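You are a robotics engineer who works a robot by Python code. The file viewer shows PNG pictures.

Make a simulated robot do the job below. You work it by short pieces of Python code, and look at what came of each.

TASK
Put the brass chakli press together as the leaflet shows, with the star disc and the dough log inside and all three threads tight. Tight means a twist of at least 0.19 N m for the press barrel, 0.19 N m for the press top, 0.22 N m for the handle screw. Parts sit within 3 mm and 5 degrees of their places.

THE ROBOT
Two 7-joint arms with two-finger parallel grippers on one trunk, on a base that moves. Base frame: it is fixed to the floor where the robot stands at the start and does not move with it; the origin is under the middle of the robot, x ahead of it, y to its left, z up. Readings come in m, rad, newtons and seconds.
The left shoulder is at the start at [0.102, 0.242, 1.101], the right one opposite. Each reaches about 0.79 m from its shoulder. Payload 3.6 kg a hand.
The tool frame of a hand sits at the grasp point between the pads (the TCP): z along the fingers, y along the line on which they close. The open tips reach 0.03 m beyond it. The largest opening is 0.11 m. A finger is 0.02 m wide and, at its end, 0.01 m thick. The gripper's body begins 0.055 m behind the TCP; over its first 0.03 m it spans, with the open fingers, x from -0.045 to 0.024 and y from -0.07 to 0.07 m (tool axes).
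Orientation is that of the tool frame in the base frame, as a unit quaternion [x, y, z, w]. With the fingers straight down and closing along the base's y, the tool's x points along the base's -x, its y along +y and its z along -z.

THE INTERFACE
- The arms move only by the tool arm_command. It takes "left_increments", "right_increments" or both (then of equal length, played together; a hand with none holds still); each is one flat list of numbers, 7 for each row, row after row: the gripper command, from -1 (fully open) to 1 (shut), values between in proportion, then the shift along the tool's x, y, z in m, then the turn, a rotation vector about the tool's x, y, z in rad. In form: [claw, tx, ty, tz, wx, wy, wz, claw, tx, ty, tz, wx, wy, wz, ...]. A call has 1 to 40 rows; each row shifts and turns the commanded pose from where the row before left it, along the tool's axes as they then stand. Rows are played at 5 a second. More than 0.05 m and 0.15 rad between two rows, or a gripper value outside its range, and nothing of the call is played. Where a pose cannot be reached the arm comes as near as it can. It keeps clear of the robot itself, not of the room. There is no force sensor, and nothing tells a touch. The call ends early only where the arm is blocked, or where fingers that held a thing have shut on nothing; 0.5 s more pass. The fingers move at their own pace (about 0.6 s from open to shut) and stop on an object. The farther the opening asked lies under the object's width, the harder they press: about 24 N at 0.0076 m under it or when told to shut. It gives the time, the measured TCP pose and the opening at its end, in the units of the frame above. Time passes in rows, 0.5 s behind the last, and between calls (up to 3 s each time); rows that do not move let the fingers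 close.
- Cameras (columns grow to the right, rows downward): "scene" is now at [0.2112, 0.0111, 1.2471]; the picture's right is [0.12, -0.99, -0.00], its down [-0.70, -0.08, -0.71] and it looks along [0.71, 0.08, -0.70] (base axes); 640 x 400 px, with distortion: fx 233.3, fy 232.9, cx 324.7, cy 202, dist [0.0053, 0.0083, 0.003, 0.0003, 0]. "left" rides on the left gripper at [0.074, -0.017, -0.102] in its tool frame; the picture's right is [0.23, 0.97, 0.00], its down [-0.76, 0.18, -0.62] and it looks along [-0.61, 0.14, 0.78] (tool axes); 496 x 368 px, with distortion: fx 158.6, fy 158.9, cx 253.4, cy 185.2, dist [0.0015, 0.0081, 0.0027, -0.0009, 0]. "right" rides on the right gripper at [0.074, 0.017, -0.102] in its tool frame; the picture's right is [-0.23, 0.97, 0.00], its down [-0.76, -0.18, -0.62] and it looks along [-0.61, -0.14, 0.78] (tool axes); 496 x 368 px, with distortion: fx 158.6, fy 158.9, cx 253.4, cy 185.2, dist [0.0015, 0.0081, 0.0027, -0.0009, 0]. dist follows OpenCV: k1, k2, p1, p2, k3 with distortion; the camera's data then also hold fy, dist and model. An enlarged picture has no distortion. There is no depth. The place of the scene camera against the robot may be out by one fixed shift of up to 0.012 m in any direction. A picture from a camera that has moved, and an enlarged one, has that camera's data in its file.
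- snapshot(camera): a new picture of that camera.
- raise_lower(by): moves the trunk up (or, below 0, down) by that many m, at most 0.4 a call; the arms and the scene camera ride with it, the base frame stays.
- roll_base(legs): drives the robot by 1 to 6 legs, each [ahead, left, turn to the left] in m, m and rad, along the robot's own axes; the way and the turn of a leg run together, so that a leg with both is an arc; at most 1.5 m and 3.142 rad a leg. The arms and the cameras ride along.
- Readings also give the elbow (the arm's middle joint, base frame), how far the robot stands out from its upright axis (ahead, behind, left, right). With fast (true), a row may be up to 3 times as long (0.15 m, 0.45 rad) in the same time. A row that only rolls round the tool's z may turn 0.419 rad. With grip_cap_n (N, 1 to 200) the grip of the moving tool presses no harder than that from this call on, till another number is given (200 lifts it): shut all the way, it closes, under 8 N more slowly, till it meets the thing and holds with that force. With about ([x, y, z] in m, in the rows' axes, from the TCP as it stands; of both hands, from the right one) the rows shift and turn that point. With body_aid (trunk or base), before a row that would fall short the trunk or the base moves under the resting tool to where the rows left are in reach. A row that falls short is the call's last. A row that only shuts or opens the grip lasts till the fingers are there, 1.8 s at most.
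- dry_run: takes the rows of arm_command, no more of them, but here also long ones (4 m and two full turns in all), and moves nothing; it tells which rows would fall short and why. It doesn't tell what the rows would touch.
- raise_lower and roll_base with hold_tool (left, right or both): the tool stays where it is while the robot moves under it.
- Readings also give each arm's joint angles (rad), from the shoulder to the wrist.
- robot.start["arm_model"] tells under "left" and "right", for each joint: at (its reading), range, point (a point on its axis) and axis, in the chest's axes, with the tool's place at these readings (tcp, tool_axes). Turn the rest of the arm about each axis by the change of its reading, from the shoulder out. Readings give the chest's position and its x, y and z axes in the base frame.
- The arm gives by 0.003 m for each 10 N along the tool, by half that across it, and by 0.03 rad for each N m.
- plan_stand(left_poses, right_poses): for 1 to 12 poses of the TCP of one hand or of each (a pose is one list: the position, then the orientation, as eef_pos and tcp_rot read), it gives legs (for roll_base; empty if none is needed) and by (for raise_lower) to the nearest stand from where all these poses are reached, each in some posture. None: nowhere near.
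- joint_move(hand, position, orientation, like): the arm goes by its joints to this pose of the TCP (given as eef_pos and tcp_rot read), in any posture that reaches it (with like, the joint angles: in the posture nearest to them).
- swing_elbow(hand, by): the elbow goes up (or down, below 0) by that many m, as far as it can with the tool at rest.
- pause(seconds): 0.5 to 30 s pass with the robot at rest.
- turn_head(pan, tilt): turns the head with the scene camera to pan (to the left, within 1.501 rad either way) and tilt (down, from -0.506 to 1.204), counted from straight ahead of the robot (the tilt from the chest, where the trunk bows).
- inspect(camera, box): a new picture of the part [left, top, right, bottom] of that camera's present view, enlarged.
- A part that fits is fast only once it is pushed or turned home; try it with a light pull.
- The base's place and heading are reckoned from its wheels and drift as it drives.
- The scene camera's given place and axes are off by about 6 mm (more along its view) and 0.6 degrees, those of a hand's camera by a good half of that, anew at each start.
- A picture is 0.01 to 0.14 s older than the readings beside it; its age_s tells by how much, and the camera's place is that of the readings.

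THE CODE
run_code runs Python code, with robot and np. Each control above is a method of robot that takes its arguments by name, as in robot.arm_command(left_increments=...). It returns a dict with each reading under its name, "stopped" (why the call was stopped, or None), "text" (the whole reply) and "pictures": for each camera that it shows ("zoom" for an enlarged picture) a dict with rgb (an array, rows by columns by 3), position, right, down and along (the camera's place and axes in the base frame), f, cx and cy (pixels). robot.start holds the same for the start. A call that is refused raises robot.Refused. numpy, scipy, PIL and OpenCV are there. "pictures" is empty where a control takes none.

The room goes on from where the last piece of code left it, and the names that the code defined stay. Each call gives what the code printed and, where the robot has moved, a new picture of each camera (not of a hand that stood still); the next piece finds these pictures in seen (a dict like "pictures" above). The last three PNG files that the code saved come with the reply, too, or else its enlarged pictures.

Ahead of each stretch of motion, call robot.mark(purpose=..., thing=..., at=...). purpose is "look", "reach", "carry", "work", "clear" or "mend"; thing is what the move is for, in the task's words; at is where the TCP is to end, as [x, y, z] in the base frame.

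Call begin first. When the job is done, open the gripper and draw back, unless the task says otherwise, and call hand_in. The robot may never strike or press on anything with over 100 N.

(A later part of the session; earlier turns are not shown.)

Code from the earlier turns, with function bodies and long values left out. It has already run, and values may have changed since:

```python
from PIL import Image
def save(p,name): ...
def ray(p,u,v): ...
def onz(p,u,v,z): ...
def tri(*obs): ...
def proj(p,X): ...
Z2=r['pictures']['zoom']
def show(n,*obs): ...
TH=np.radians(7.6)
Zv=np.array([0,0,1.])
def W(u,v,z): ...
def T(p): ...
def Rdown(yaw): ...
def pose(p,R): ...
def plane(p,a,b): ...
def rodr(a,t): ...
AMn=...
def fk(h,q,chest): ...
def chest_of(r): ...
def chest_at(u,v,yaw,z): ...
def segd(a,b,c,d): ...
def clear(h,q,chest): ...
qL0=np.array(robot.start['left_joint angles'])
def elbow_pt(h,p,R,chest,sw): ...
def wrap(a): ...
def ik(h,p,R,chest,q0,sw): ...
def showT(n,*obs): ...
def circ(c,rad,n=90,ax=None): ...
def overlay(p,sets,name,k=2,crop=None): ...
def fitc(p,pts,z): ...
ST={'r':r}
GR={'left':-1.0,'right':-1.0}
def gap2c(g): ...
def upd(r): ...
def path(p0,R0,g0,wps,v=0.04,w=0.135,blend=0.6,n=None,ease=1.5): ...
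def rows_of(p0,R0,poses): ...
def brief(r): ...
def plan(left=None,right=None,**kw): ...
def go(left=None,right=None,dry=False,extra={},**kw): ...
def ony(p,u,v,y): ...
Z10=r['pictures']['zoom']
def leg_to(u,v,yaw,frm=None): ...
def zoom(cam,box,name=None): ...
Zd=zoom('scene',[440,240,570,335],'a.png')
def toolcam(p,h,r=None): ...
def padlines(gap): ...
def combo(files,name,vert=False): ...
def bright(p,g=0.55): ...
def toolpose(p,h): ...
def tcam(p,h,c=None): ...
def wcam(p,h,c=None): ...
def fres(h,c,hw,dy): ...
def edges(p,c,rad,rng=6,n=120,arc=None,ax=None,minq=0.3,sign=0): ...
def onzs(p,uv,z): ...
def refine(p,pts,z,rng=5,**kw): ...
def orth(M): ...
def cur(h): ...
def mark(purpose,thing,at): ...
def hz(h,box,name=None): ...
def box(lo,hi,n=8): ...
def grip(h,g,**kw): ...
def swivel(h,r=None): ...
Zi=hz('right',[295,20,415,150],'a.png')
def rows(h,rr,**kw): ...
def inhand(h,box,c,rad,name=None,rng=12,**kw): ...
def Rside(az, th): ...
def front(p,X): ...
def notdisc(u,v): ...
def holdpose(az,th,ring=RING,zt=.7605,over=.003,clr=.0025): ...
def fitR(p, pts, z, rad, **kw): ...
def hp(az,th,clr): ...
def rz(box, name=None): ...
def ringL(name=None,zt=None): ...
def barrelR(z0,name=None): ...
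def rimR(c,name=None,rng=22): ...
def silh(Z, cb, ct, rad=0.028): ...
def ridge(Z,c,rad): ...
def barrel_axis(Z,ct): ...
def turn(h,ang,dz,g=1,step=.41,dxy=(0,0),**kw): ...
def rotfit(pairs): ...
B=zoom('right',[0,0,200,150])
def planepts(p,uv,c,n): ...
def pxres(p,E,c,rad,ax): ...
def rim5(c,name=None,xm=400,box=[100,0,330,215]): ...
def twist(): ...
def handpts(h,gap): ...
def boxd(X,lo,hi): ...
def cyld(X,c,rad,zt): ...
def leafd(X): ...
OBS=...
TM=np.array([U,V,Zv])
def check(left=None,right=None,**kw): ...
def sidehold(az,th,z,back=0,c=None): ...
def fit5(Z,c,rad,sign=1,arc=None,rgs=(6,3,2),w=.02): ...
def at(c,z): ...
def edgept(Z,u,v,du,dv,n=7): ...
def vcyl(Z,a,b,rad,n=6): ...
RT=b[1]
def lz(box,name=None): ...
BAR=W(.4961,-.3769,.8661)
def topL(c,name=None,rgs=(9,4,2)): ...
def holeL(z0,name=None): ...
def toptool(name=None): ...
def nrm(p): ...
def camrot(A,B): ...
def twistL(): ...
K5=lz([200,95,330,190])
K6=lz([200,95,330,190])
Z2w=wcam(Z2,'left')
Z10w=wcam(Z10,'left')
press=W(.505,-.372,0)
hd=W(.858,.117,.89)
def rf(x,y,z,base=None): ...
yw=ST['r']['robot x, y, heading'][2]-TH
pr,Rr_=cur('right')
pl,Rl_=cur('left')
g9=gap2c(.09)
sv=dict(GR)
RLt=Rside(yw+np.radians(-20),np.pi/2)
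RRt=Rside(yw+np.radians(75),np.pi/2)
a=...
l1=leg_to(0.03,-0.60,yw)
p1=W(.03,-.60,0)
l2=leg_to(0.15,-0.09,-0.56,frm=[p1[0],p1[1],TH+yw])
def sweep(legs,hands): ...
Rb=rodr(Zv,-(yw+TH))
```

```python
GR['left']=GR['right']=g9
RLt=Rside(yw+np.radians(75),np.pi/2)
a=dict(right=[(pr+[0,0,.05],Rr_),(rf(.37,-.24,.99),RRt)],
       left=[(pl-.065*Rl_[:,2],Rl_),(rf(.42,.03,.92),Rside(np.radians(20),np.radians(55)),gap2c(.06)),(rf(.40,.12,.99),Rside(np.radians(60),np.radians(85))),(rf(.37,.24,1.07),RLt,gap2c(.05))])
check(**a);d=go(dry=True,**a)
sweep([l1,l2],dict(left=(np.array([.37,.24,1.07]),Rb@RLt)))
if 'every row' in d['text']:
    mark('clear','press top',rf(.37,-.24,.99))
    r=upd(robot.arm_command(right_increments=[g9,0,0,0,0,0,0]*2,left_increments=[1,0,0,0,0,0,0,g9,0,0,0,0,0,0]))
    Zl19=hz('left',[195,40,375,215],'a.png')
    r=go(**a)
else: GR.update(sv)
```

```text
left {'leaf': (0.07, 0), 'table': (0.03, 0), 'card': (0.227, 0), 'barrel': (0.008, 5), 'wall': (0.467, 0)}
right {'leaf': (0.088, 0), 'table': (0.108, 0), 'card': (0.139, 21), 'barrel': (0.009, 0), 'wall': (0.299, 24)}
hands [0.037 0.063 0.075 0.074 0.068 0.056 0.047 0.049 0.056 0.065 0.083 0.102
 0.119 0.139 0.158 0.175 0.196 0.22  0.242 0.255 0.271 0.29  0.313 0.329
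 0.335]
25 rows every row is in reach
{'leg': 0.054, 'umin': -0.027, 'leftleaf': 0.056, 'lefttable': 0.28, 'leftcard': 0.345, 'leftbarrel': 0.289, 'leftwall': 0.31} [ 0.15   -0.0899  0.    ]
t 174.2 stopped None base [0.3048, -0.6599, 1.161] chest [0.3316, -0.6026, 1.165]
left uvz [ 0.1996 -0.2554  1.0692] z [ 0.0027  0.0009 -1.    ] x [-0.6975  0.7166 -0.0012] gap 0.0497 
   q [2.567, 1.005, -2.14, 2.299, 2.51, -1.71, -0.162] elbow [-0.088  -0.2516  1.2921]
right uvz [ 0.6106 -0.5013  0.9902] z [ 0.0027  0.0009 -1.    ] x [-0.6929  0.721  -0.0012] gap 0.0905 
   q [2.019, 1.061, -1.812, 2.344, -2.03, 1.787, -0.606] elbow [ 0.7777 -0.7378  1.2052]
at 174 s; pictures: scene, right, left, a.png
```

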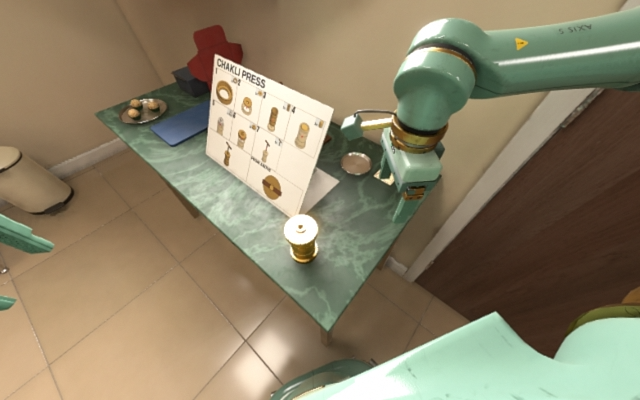

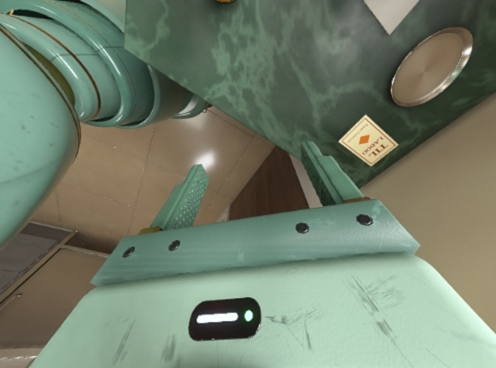

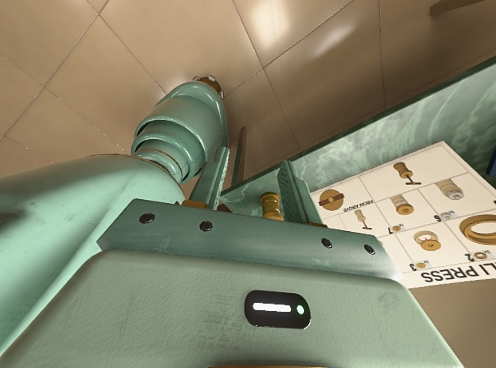

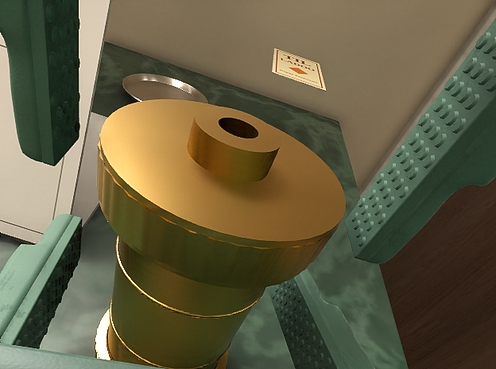

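```python
mark('reach','handle screw',W(.59,-.08,1.07))
l1=leg_to(0.025,-0.60,yw);p1=W(.025,-.60,0);l2=leg_to(0.15,-0.08,-0.59,frm=[p1[0],p1[1],TH+yw])
r=upd(robot.roll_base(legs=[l1,l2]));print(r['stopped'],T(list(r['robot x, y, heading'][:2])+[0]),r['robot x, y, heading'][2]-TH)
r=upd(robot.turn_head(pan=0.35,tilt=0.8));brief(r)
```

```text
None [ 0.1524 -0.0834  0.    ] -0.5766450231515691
t 181.7 stopped None base [0.162, -0.0626, -0.444] chest [0.2171, -0.0855, 1.1653]
left uvz [ 0.5903 -0.0755  1.0693] z [ 0.0006 -0.0019 -1.    ] x [ 0.7378  0.675  -0.0008] gap 0.0497 
   q [2.567, 1.004, -2.14, 2.299, 2.51, -1.71, -0.162] elbow [0.6029 0.2123 1.2911]
right uvz [ 0.3334 -0.4779  0.9896] z [ 0.0006 -0.0019 -1.    ] x [ 0.7426  0.6697 -0.0008] gap 0.0905 
   q [2.019, 1.061, -1.812, 2.344, -2.03, 1.787, -0.606] elbow [ 0.0896 -0.637   1.2025]
at 182 s; pictures: scene, right, left
```

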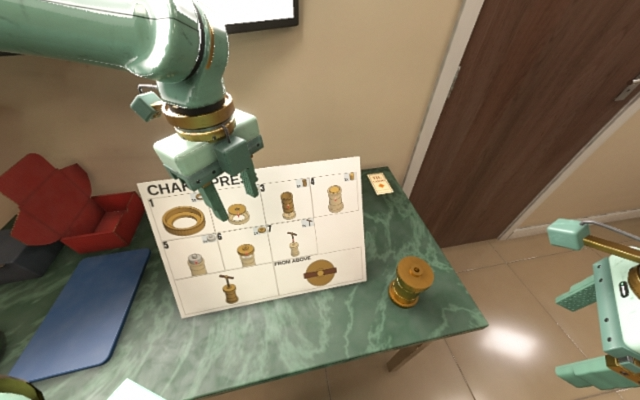

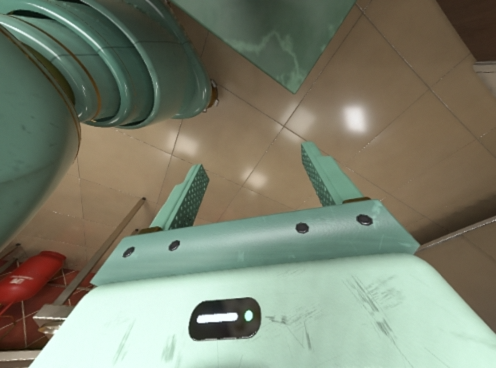

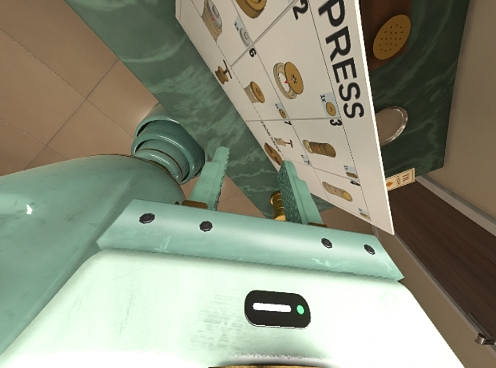

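```python
P8=dict(seen);S8=P8['scene'];L8=wcam(P8['left'],'left');R8=wcam(P8['right'],'right')
print('leaf TL',T(onz(S8,136,183,1.028)),'TR',T(onz(S8,359,156,1.028)),T(onz(L8,393,235,1.028)),'BL',T(onz(S8,182,318,.762)),'BR',T(onz(S8,367,281,.762)))
print('sev disc',T(onz(L8,391,39,.784)),'was',T(onz(Zi,146,324,.784)),'corner',T(onz(R8,294,93,.7605)),'panel',T(onz(S8,298,25,1.21)))
Zs9=zoom('scene',[370,240,460,320],'a.png');print('hole',T(onz(S8,416,269.5,.878)))
```

```text
leaf TL [0.7066 0.1103 1.028 ] TR [ 0.6961 -0.3093  1.028 ] [ 0.6888 -0.3037  1.028 ] BL [0.5608 0.1146 0.762 ] BR [ 0.5487 -0.3087  0.762 ]
sev disc [ 0.8488 -0.129   0.784 ] was [ 0.8441 -0.1198  0.784 ] corner [ 0.3941 -0.5319  0.7605] panel [ 0.961  -0.2365  1.21  ]
hole [ 0.5007 -0.3785  0.878 ]
at 182 s; pictures: a.png
```

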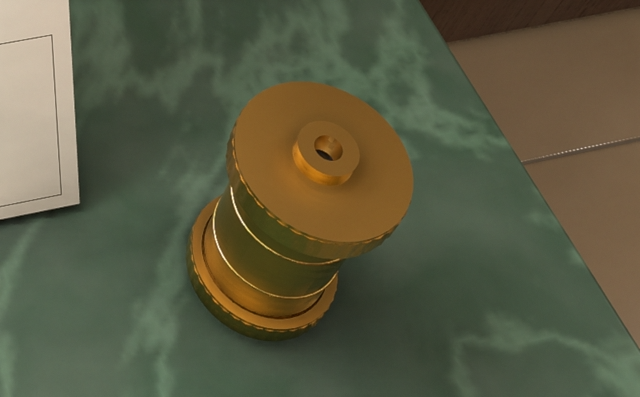

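```python
BAR=W(.498,-.381,.866);lb=np.array([.552,-.307,.762])
OBS['red']=lambda X:np.minimum(boxd(X,[.77,.30,.76],[.93,.42,.83]),boxd(X,[.72,.41,.76],[.98,.43,1.0]))
pn=np.array([.983,.416]);pn/=np.linalg.norm(pn)
OBS['panel']=lambda X:np.hypot(np.maximum(0,np.abs((X[:,:2]-[.961,-.2365])@pn-.015)-.02),np.maximum(0,1.21-X[:,2]))
def Rx(az): return Rside(np.radians(az),np.pi/2)
a=dict(left=[(W(.635,.19,1.06),Rx(105)),(W(.70,.225,.935),Rx(160))],
       right=[(W(.43,-.49,.92),Rside(np.radians(62),np.radians(55))),sidehold(62,15,.815,.075)])
check(**a);d=go(dry=True,**a)
if 'every row' in d['text']:
    mark('reach','handle screw',W(.70,.225,.935));r=go(**a);print(swivel('left'))
```

```text
left {'leaf': (0.04, 14), 'table': (0.145, 16), 'card': (0.374, 0), 'barrel': (0.313, 0), 'wall': (0.226, 16), 'red': (0.1, 16), 'panel': (0.037, 13)}
right {'leaf': (0.159, 16), 'table': (0.049, 16), 'card': (0.212, 16), 'barrel': (0.036, 16), 'wall': (0.452, 16), 'red': (0.782, 16), 'panel': (0.562, 7)}
hands [0.345 0.378 0.414 0.451 0.487 0.523 0.561 0.601 0.631 0.643 0.64  0.636
 0.634 0.633 0.634 0.636 0.635]
17 rows every row is in reach
t 185.7 stopped None base [0.162, -0.0626, -0.444] chest [0.2173, -0.0854, 1.1648]
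left uvz [0.7014 0.224  0.9332] z [-0.0019  0.0005 -1.    ] x [-0.941   0.3383  0.002 ] gap 0.0497 
   q [2.042, 1.927, -1.899, 1.976, 2.075, -1.913, 0.915] elbow [0.4498 0.3738 1.1259]
right uvz [ 0.4577 -0.4548  0.8387] z [ 0.4525  0.8536 -0.2579] x [0.1209 0.2278 0.9662] gap 0.0905 
   q [1.012, 0.864, -1.381, 1.443, -0.785, 1.148, -2.22] elbow [ 0.1136 -0.6045  1.0163]
-0.05828203723650134
at 186 s; pictures: scene, right, left
```

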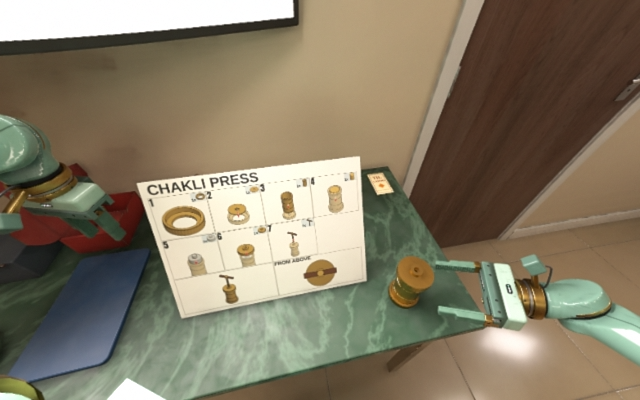

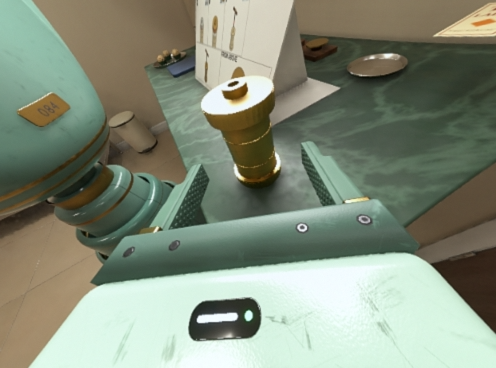

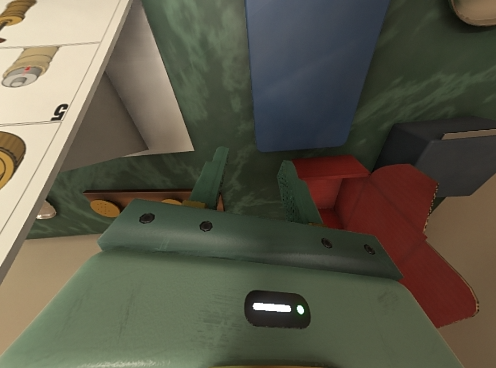

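```python
Zr20=hz('right',[185,55,305,195],'a.png');R9=wcam(seen['right'],'right');L9=wcam(seen['left'],'left')
c0=onz(R9,233.5,83.5,.8784);print(T(c0))
b=fit5(Zr20,at(c0,.8704),RT,sign=-1,rgs=(12,6,3,2));print('top face',T(b[0]),b[1:]);BAR=at(b[0],.866)
overlay(Zr20,[circ(b[0],RT),circ(at(b[0],.774),.033)],'a.png')
print('rack corner',T(onz(L9,222,190,.7605)),'leaf base',T(onz(L9,194,151,.762)))
ch=chest_of(ST['r'])
for z in (.925,.875):
    s=ik('left',W(.875,.1,z),Rx(178),ch,ST['r']['left_joint angles'],-.1);print(s[0],clear('left',s[0],ch))
a=dict(left=[(W(.845,.215,.925),Rx(175)),(W(.875,.102,.922),Rx(177))],right=[(*sidehold(62,15,.815,0),gap2c(.078))])
check(v=.03,**a);d=go(dry=True,v=.03,**a)
```

```text
[ 0.4955 -0.3837  0.8784]
top face [ 0.4949 -0.3796  0.8702] (array([ 0.0035, -0.0013]), (181, 191))
rack corner [0.8462 0.1339 0.7605] leaf base [0.7454 0.1048 0.762 ]
[ 1.3953  1.1807 -1.2163  1.2177  2.0449 -1.893   1.163 ] {'leaf': np.float64(0.11), 'panel': np.float64(0.094), 'el': array([0.62 , 0.236, 1.122])}
[ 1.2279  1.1377 -1.1133  1.1707  1.939  -1.7823  1.0888] {'leaf': np.float64(0.08), 'panel': np.float64(0.137), 'el': array([0.618, 0.23 , 1.097])}
left {'leaf': (0.041, 0), 'table': (0.132, 10), 'card': (0.447, 10), 'barrel': (0.514, 10), 'wall': (0.054, 10), 'red': (0.081, 4), 'panel': (0.057, 0)}
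right {'leaf': (0.084, 10), 'table': (0.029, 10), 'card': (0.187, 10), 'barrel': (0.01, 10), 'wall': (0.427, 10), 'red': (0.71, 10), 'panel': (0.583, 10)}
hands [0.633 0.635 0.638 0.642 0.646 0.644 0.623 0.597 0.571 0.549 0.541]
11 rows every row is in reach
at 186 s; pictures: scene, a.png
```

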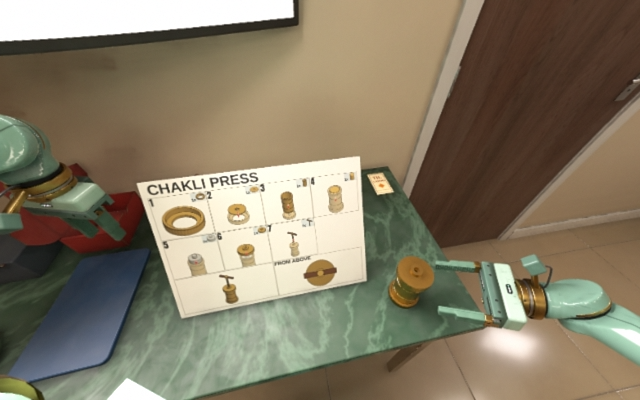

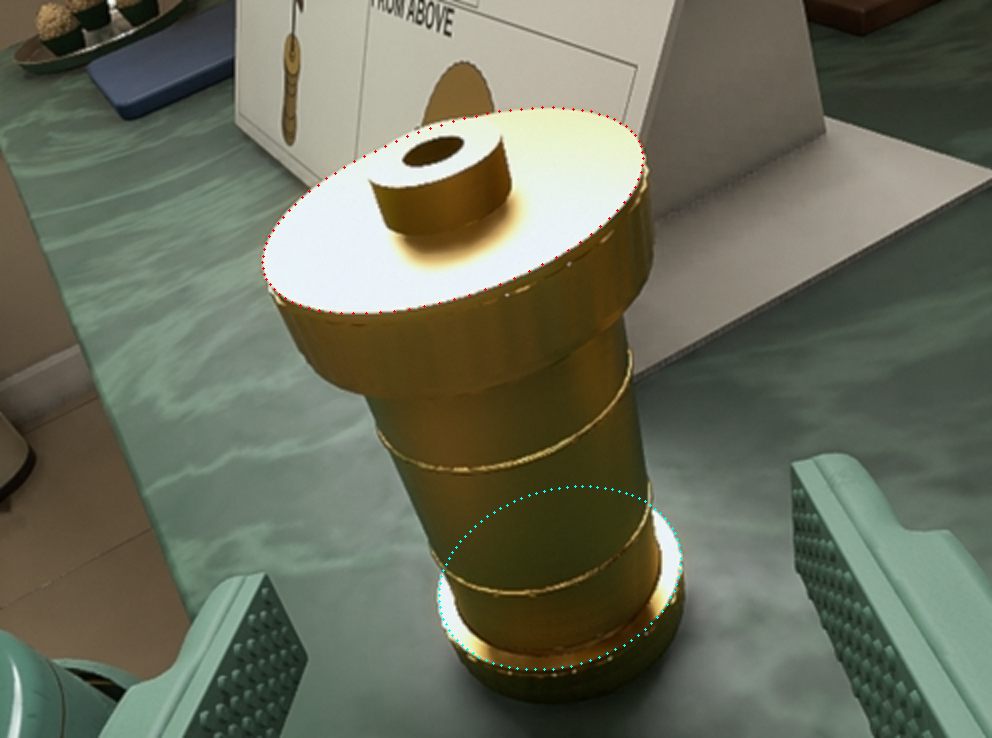

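```python
a['left'][1]=(W(.88,.097,.922),Rx(177))
mark('reach','handle screw',W(.88,.097,.922));r=go(v=.03,**a)
Zh3=hz('left',[195,75,315,200],'a.png')
Zr21=hz('right',[130,50,320,215],'b.png');t,R=Zr21['tool']
b=fit5(Zr21,at(BAR,.8704),RT,sign=-1,rgs=(16,8,3,2));print('top face',T(b[0]),b[1:],R.T@(at(b[0],.815)-t))
```

```text
t 188.5 stopped None base [0.162, -0.0626, -0.444] chest [0.2173, -0.0854, 1.1654]
left uvz [0.879  0.0984 0.9228] z [ 0.008  -0.0008 -1.    ] x [-0.9981  0.0606 -0.008 ] gap 0.0497 
   q [1.922, 1.157, -2.026, 1.199, 2.211, -1.583, 0.988] elbow [0.6307 0.2277 1.1772]
right uvz [ 0.4895 -0.3907  0.8182] z [ 0.4518  0.8516 -0.266 ] x [0.1252 0.2347 0.964 ] gap 0.0782 
   q [0.979, 0.724, -1.395, 1.456, -0.81, 0.967, -2.114] elbow [ 0.1432 -0.5831  0.9925]
top face [ 0.4946 -0.3793  0.8707] (array([ 0.0035, -0.0004]), (194, 197)) [ 0.0008 -0.0012  0.0123]
at 189 s; pictures: scene, right, left, a.png, b.png
```

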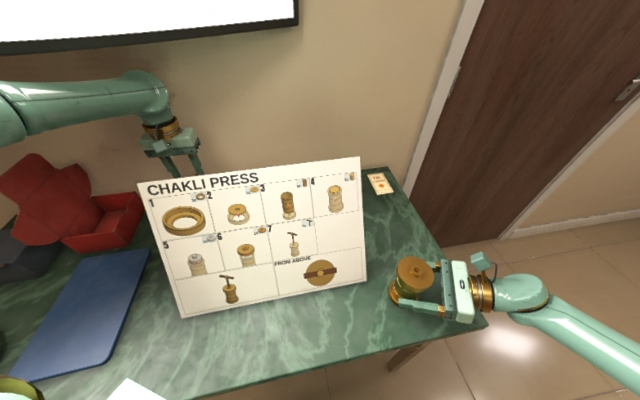

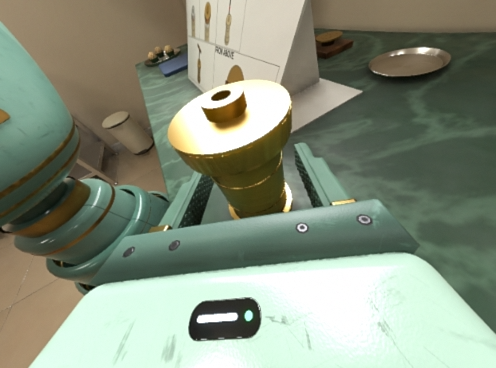

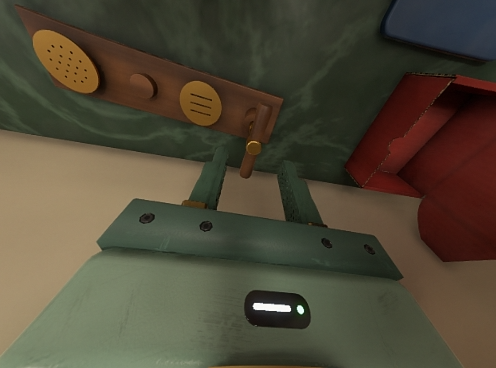

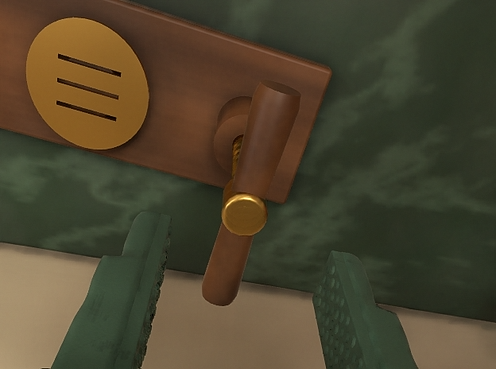

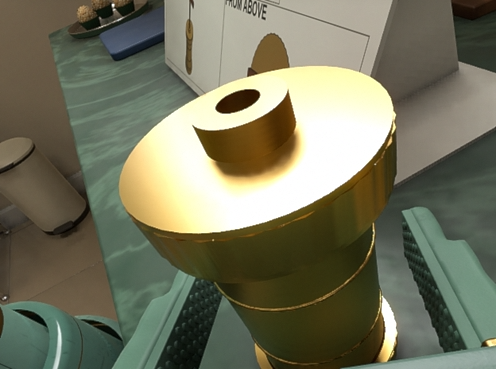

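```python
ref=refine(Zh3,[(26,70),(65,17),(130,50),(149,105),(110,149),(50,125)],.784,rng=3);print(T(ref[0]),ref[1])
def reg(Z,pts):
    c=refine(Z,pts,.784,rng=3);q=dict(Z);q['position']=Z['position']+(ref[0]-c[0]);print('shift',T(ref[0]-c[0]),c[1]);return q
Ad=reg(Zd,[(290,240),(320,217),(380,240),(415,290),(385,314),(320,288)]);Ai=reg(Zi,[(185,185),(220,145),(243,170),(207,211)]);A2=reg(Z2w,[(245,180),(278,153),(311,183),(278,210)]);A10=reg(Z10w,[(187,285),(230,243),(285,228),(310,240),(270,285),(210,299)])
hub=showT('hub top',(Ai,321,74),(Ad,257,101),(A2,359,253),(Zh3,244,215))
showT('bar far',(Ai,365,88),(Ad,248,59),(A2,353,286),(Zh3,218,292))
showT('bar near',(Ai,269,62),(Ad,258,167),(A2,365,208),(Zh3,280,88))
hole=showT('block top',(A10,432,180),(Ad,205,186));print(T(onz(Zh3,244,144,hole[2])))
def line(a,b,n=20): return np.linspace(a,b,n)
for i,Z in enumerate((Ad,A10,Zh3)):
    overlay(bright(Z),[circ(hub,.009,30),circ(at(hub,hub[2]-.018),.009,30),line(at(hub,.772),hub),circ(hole,.015,30)],f'{i}.png',k=3,crop=[(130,30,330,260),(296,70,496,300),(150,70,350,300)][i])
combo(['0.png','1.png','2.png'],'a.png')
t,R=Zh3['tool'];print(R.T@(hub-t))
```

```text
[0.8657 0.0214 0.784 ] 0.027837634060865403
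shift [ 0.0011 -0.0224  0.    ] 0.027967086796423346
shift [ 0.0077 -0.0074  0.    ] 0.02782218756587873
shift [ 0.0054 -0.0211  0.    ] 0.027734860272761973
shift [ 0.007  -0.0222  0.    ] 0.02768889697960725
hub top [0.8727 0.0961 0.8733] [0.0005 0.0011 0.0009 0.001 ]
bar far [0.9121 0.0926 0.8665] [0.0026 0.001  0.0021 0.0002]
bar near [0.8333 0.0992 0.8676] [0.0011 0.0015 0.0007 0.0015]
block top [0.8733 0.0963 0.8019] [0.0006 0.0006]
[0.8727 0.0964 0.8019]
[ 0.0065 -0.0025  0.0499]
at 189 s; pictures: a.png
```

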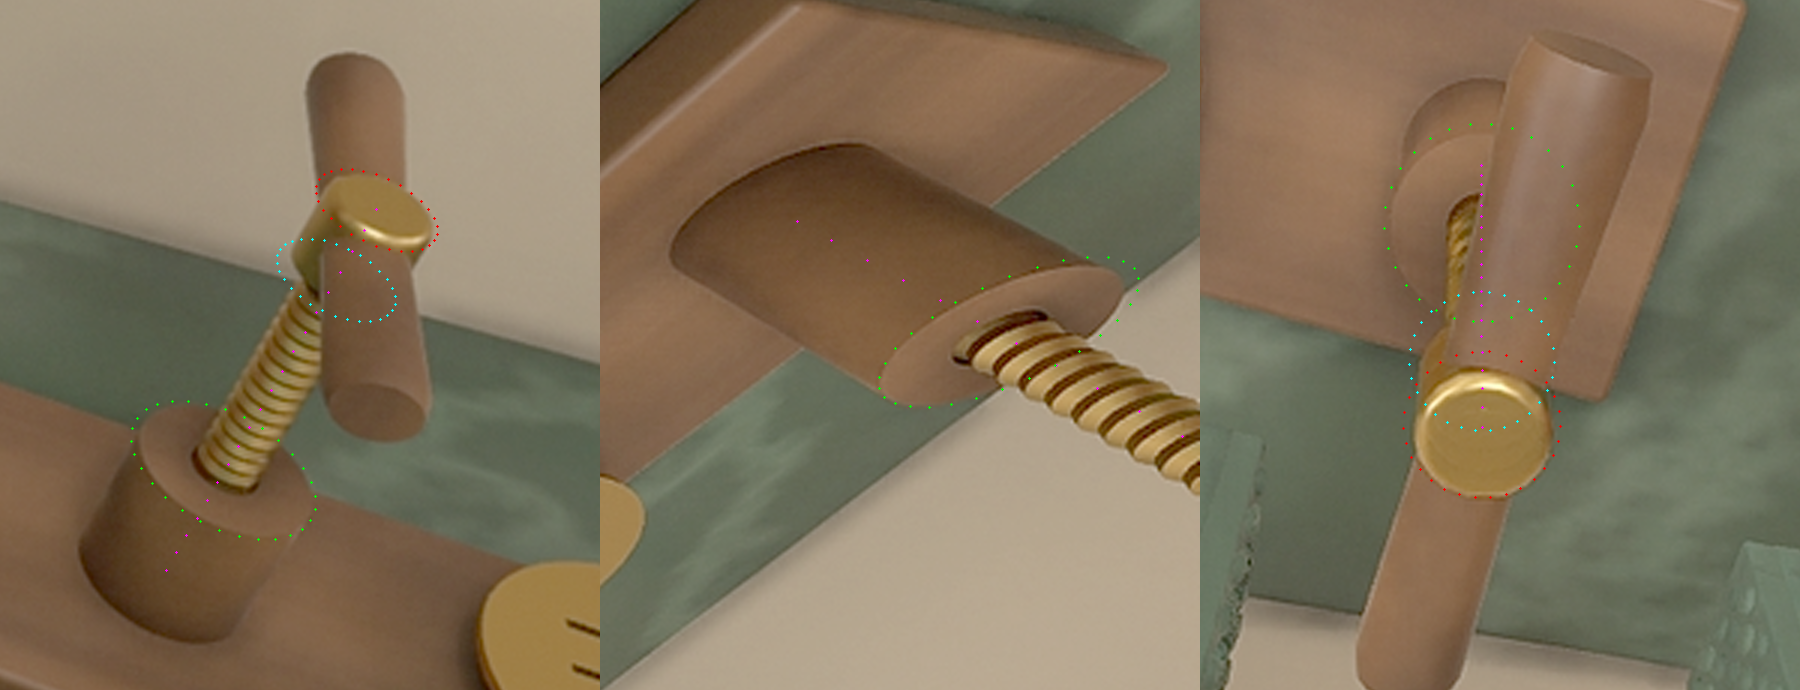

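```python
mark('reach','press barrel (to steady it)',cur('right')[0])
r=rows('right',[[gap2c(.07),0,-.001,0,0,0,0],[1,0,0,0,0,0,0]],grip_cap_n=200)
ph=at(hub,.880);Rh=Rx(175.2)
mark('reach','handle screw',ph)
r=go(left=[(ph+[0,0,.025],Rh,gap2c(.042)),(ph,Rh,gap2c(.034))],v=.014)
Zh4=hz('left',[195,95,315,215],'a.png');q=tcam(Zh4,'left')
```

```text
t 189.3 stopped None base [0.162, -0.0626, -0.444] chest [0.2174, -0.0854, 1.1654]
left uvz [0.879  0.0985 0.9228] z [ 0.008  -0.0008 -1.    ] x [-0.998   0.0626 -0.008 ] gap 0.0497 
   q [1.922, 1.157, -2.026, 1.199, 2.211, -1.581, 0.988] elbow [0.6307 0.2277 1.1772]
right uvz [ 0.4899 -0.3914  0.8189] z [ 0.4518  0.8516 -0.266 ] x [0.1252 0.2347 0.964 ] gap 0.0552 
   q [0.977, 0.728, -1.395, 1.463, -0.81, 0.965, -2.112] elbow [ 0.1432 -0.5835  0.993 ]
t 190.6 stopped None base [0.162, -0.0626, -0.444] chest [0.2173, -0.0869, 1.1636]
left uvz [0.8732 0.0953 0.8803] z [-0.0046 -0.0055 -1.    ] x [-0.9967  0.0806  0.0042] gap 0.035 
   q [1.862, 1.136, -2.089, 1.196, 2.197, -1.438, 0.915] elbow [0.6305 0.222  1.1654]
right uvz [ 0.4898 -0.3914  0.8189] z [ 0.4512  0.8528 -0.2629] x [0.1232 0.2322 0.9648] gap 0.0552 
   q [0.979, 0.73, -1.395, 1.468, -0.81, 0.962, -2.108] elbow [ 0.1421 -0.5864  0.9905]
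at 191 s; pictures: scene, right, left, a.png
```

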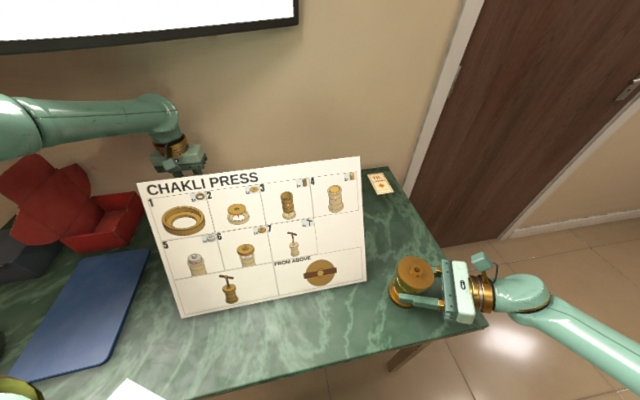

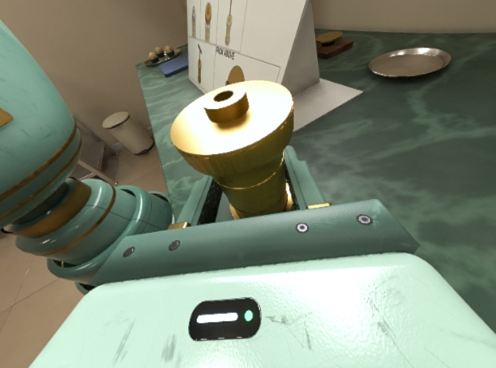

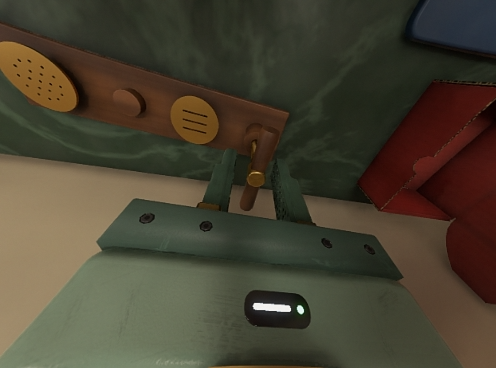

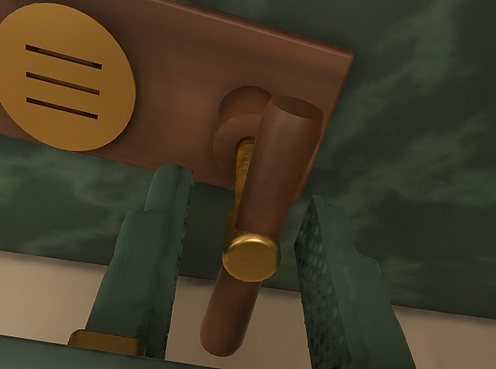

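```python
t,R=Zh4['tool']
h2=showT('hub',(Zh3,244,215),(Zh4,251.5,258));print(R.T@(h2-t))
for z in (.871,.873,.875):
    b=refine(Zh4,[(222,258),(251,236),(281,258),(251,282)],z,rng=2,arc=lambda u,v:v>245,sign=-1);a=refine(Zh3,[(221,215),(244,195),(267,215),(244,236)],z,rng=2,arc=lambda u,v:v>205,sign=-1)
    print(T(a[0]),a[1],T(b[0]),b[1],R.T@(b[0]-t))
b=fitR(Zh4,[(0,50),(45,3),(110,35),(136,100),(90,151),(20,125)],.784,ref[1],rng=3);print('slot',T(b[0]))
print('block',R.T@(onz(Zh4,246,146,.802)-t))
```

```text
hub [0.8746 0.0962 0.8718] [0.0004 0.0004]
[-0.0024  0.0023  0.0083]
[0.8751 0.0967 0.871 ] 0.00791214838980693 [0.8756 0.0958 0.871 ] 0.008087145279534573 [-0.0034  0.002   0.0091]
[0.8742 0.0965 0.873 ] 0.007807528305557302 [0.8741 0.0955 0.873 ] 0.007942321792188352 [-0.002   0.0016  0.0071]
[0.8732 0.0964 0.875 ] 0.0077029089126947285 [0.8727 0.0953 0.875 ] 0.007805388442741617 [-0.0006  0.0013  0.0051]
slot [0.8654 0.0203 0.7842]
block [-0.0007  0.0003  0.0781]
at 191 s; pictures: none, as the robot has not moved
```

```python
r=rows('left',[[gap2c(.028),-.0018,.0012,0,0,0,0],[1,0,0,0,0,0,0]],grip_cap_n=20)
Zh5=hz('left',[195,95,315,215],'a.png')
t,R=cur('left')
if .012<r['left_finger_gap']<.019:
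    mark('carry','handle screw',at(t,.924))
    r=go(left=[(at(t,.924),R)],v=.014)
    Zh6=hz('left',[195,95,315,215],'b.png');print(clear('left',r['left_joint angles'],chest_of(r)))
```

```text
t 191.7 stopped None base [0.162, -0.0626, -0.444] chest [0.2172, -0.0869, 1.1636]
left uvz [0.8748 0.0954 0.8805] z [-0.0044 -0.0036 -1.    ] x [-0.9967  0.0806  0.0041] gap 0.0155 
   q [1.857, 1.131, -2.086, 1.183, 2.201, -1.44, 0.908] elbow [0.6302 0.2206 1.1652]
right uvz [ 0.4898 -0.3914  0.8189] z [ 0.4512  0.8528 -0.2629] x [0.1232 0.2322 0.9648] gap 0.0552 
   q [0.979, 0.73, -1.393, 1.466, -0.81, 0.963, -2.11] elbow [ 0.1421 -0.5864  0.9905]
t 193.0 stopped None base [0.162, -0.0626, -0.444] chest [0.2173, -0.0869, 1.1636]
left uvz [0.8747 0.0964 0.9236] z [-0.0066 -0.0053 -1.    ] x [-0.9967  0.0806  0.0062] gap 0.0155 
   q [1.955, 1.162, -2.063, 1.22, 2.232, -1.583, 0.976] elbow [0.6253 0.2304 1.176 ]
right uvz [ 0.4898 -0.3914  0.8189] z [ 0.4512  0.8528 -0.2629] x [0.1232 0.2322 0.9648] gap 0.0552 
   q [0.979, 0.73, -1.393, 1.468, -0.81, 0.963, -2.11] elbow [ 0.1421 -0.5864  0.9905]
{'leaf': np.float64(0.134), 'panel': np.float64(0.08), 'el': array([0.625, 0.229, 1.178])}
at 193 s; pictures: scene, left, a.png, b.png
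```

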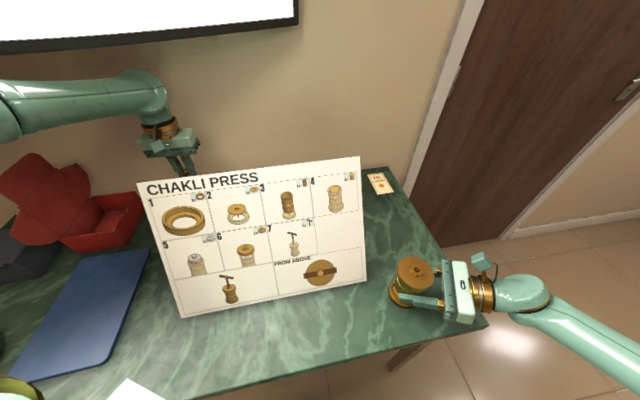

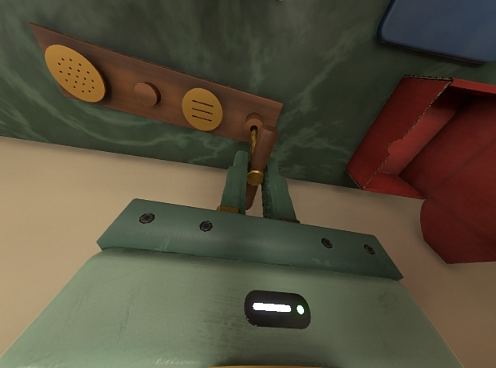

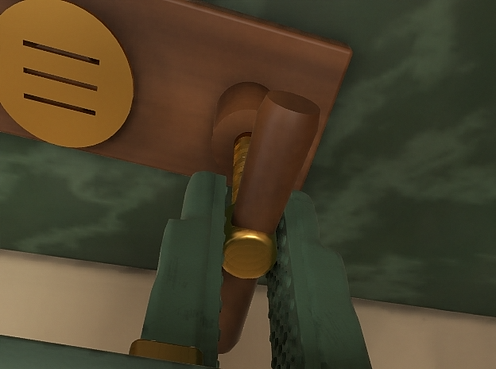

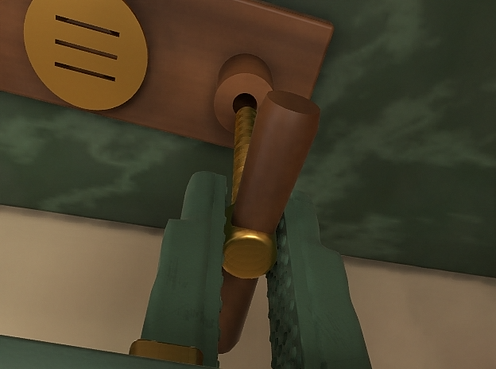

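```python
Zr22=hz('right',[130,50,320,215]);ZR7=Zr22
b=fit5(Zr22,at(BAR,.8704),RT,sign=-1,rgs=(16,8,3,2));print('top face',T(b[0]),b[1:]);HOLE=b[0]+[0,0,.008]
_hp=handpts
def handpts(h,gap):
    X=_hp(h,gap)
    return np.vstack([X,box([-.005,-.005,.02],[.005,.005,.11],6),box([-.043,-.007,.008],[.043,.007,.022],5)]) if h=='left' else X
Rh=Rx(175)
a=dict(left=[(W(.84,.21,.93),Rh),(W(.68,.22,.95),Rh),(W(.615,.17,1.075),Rh),(W(.59,-.1,1.07),Rh),(at(HOLE,1.035),Rh),(at(HOLE,1.0),Rh)])
check(**a);d=go(dry=True,**a)
if 'every row' in d['text']:
    mark('carry','handle screw',at(HOLE,1.0));r=go(**a)
    Zh7=hz('left',[205,85,305,200],'a.png');Zr23=rz([150,0,300,135],'b.png');Zs10=zoom('scene',[370,185,490,300],'c.png')
```

```text
top face [ 0.4949 -0.3804  0.8703] (array([ 0.0035, -0.0001]), (196, 197))
left {'leaf': (0.036, 7), 'table': (0.054, 0), 'card': (0.239, 27), 'barrel': (0.011, 27), 'wall': (0.058, 0), 'red': (0.081, 5), 'panel': (0.045, 6)}
hands [0.547 0.569 0.595 0.61  0.6   0.586 0.574 0.564 0.559 0.557 0.556 0.538
 0.503 0.467 0.43  0.395 0.359 0.325 0.291 0.256 0.221 0.188 0.158 0.133
 0.116 0.086 0.071 0.063]
28 rows every row is in reach
t 199.2 stopped None base [0.162, -0.0626, -0.444] chest [0.2183, -0.0863, 1.1649]
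left uvz [ 0.4948 -0.3806  0.9985] z [ 0.0004  0.004  -1.    ] x [-0.9961  0.0885 -0.0001] gap 0.0154 
   q [1.751, 0.017, -1.499, 1.491, 2.25, -2.021, 2.635] elbow [ 0.6016 -0.1101  1.1664]
right uvz [ 0.4897 -0.3914  0.8189] z [ 0.4531  0.8524 -0.261 ] x [0.1229 0.2302 0.9653] gap 0.0552 
   q [0.983, 0.73, -1.403, 1.463, -0.796, 0.96, -2.119] elbow [ 0.1437 -0.5852  0.9907]
at 199 s; pictures: scene, left, a.png, b.png, c.png
```

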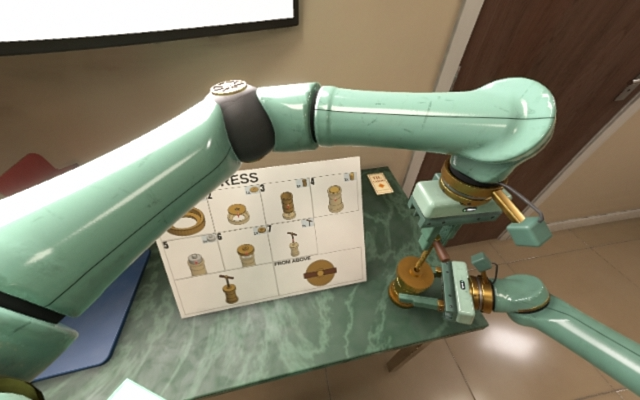

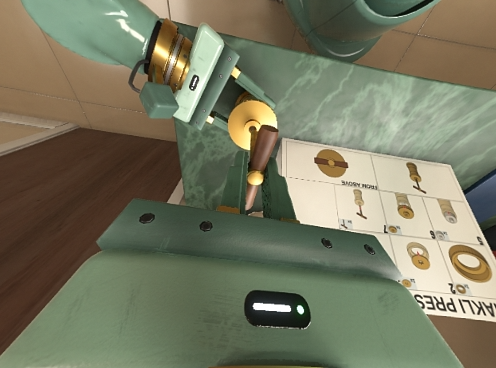

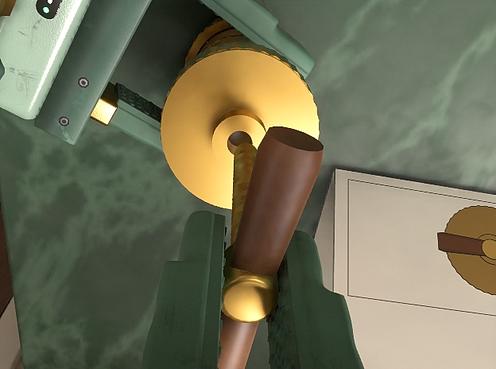

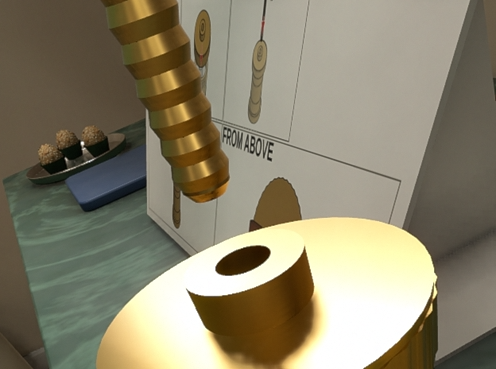

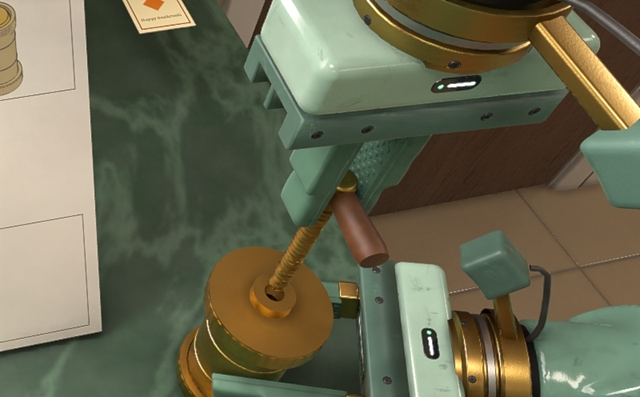

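```python
Zs11=zoom('scene',[395,225,460,290]);Zh8=hz('left',[225,100,285,165])
def regh(Z,uv,sign=1):
    c=onz(Z,*uv,HOLE[2]);b=refine(Z,proj(Z,circ(at(c,c[2]-.008),RT,8)),c[2]-.008,rng=8,sign=-1);q=dict(Z);q['position']=Z['position']+(HOLE-[0,0,.008]-b[0]);print('shift',T(q['position']-Z['position']),b[1],b[3]);return q
As=regh(Zs11,proj(Zs11,onz(Zs10,273,293,HOLE[2]))[0]);Al=regh(Zh8,proj(Zh8,onz(Zh7,239,142,HOLE[2]))[0])
def screwpts(tip,top,Z):
    o=[]
    for s in np.linspace(0,1,22):
        c=tip+(top-tip)*s;n=np.cross(top-tip,c-Z['position']);n/=np.linalg.norm(n);o+=[c+.005*n,c-.005*n]
    return np.array(o)
tip=at(HOLE,.889);top=at(HOLE,.975)
for i,Z in enumerate((Zr23,As,Al)):
    overlay(bright(Z,.7),[screwpts(tip,top,Z),circ(HOLE,.0054,24),circ(tip,.004,16)],'abc'[i]+'.png',k=3,crop=[(70,0,340,340),(120,0,520,397),(120,60,380,369)][i])
```

```text
shift [-0.0044 -0.0016  0.    ] 0.035968730155074895 (78, 102, 0.17)
shift [-0.0009  0.0015  0.    ] 0.03502372899239452 (77, 81, 0.11)
at 199 s; pictures: a.png, b.png, c.png
```

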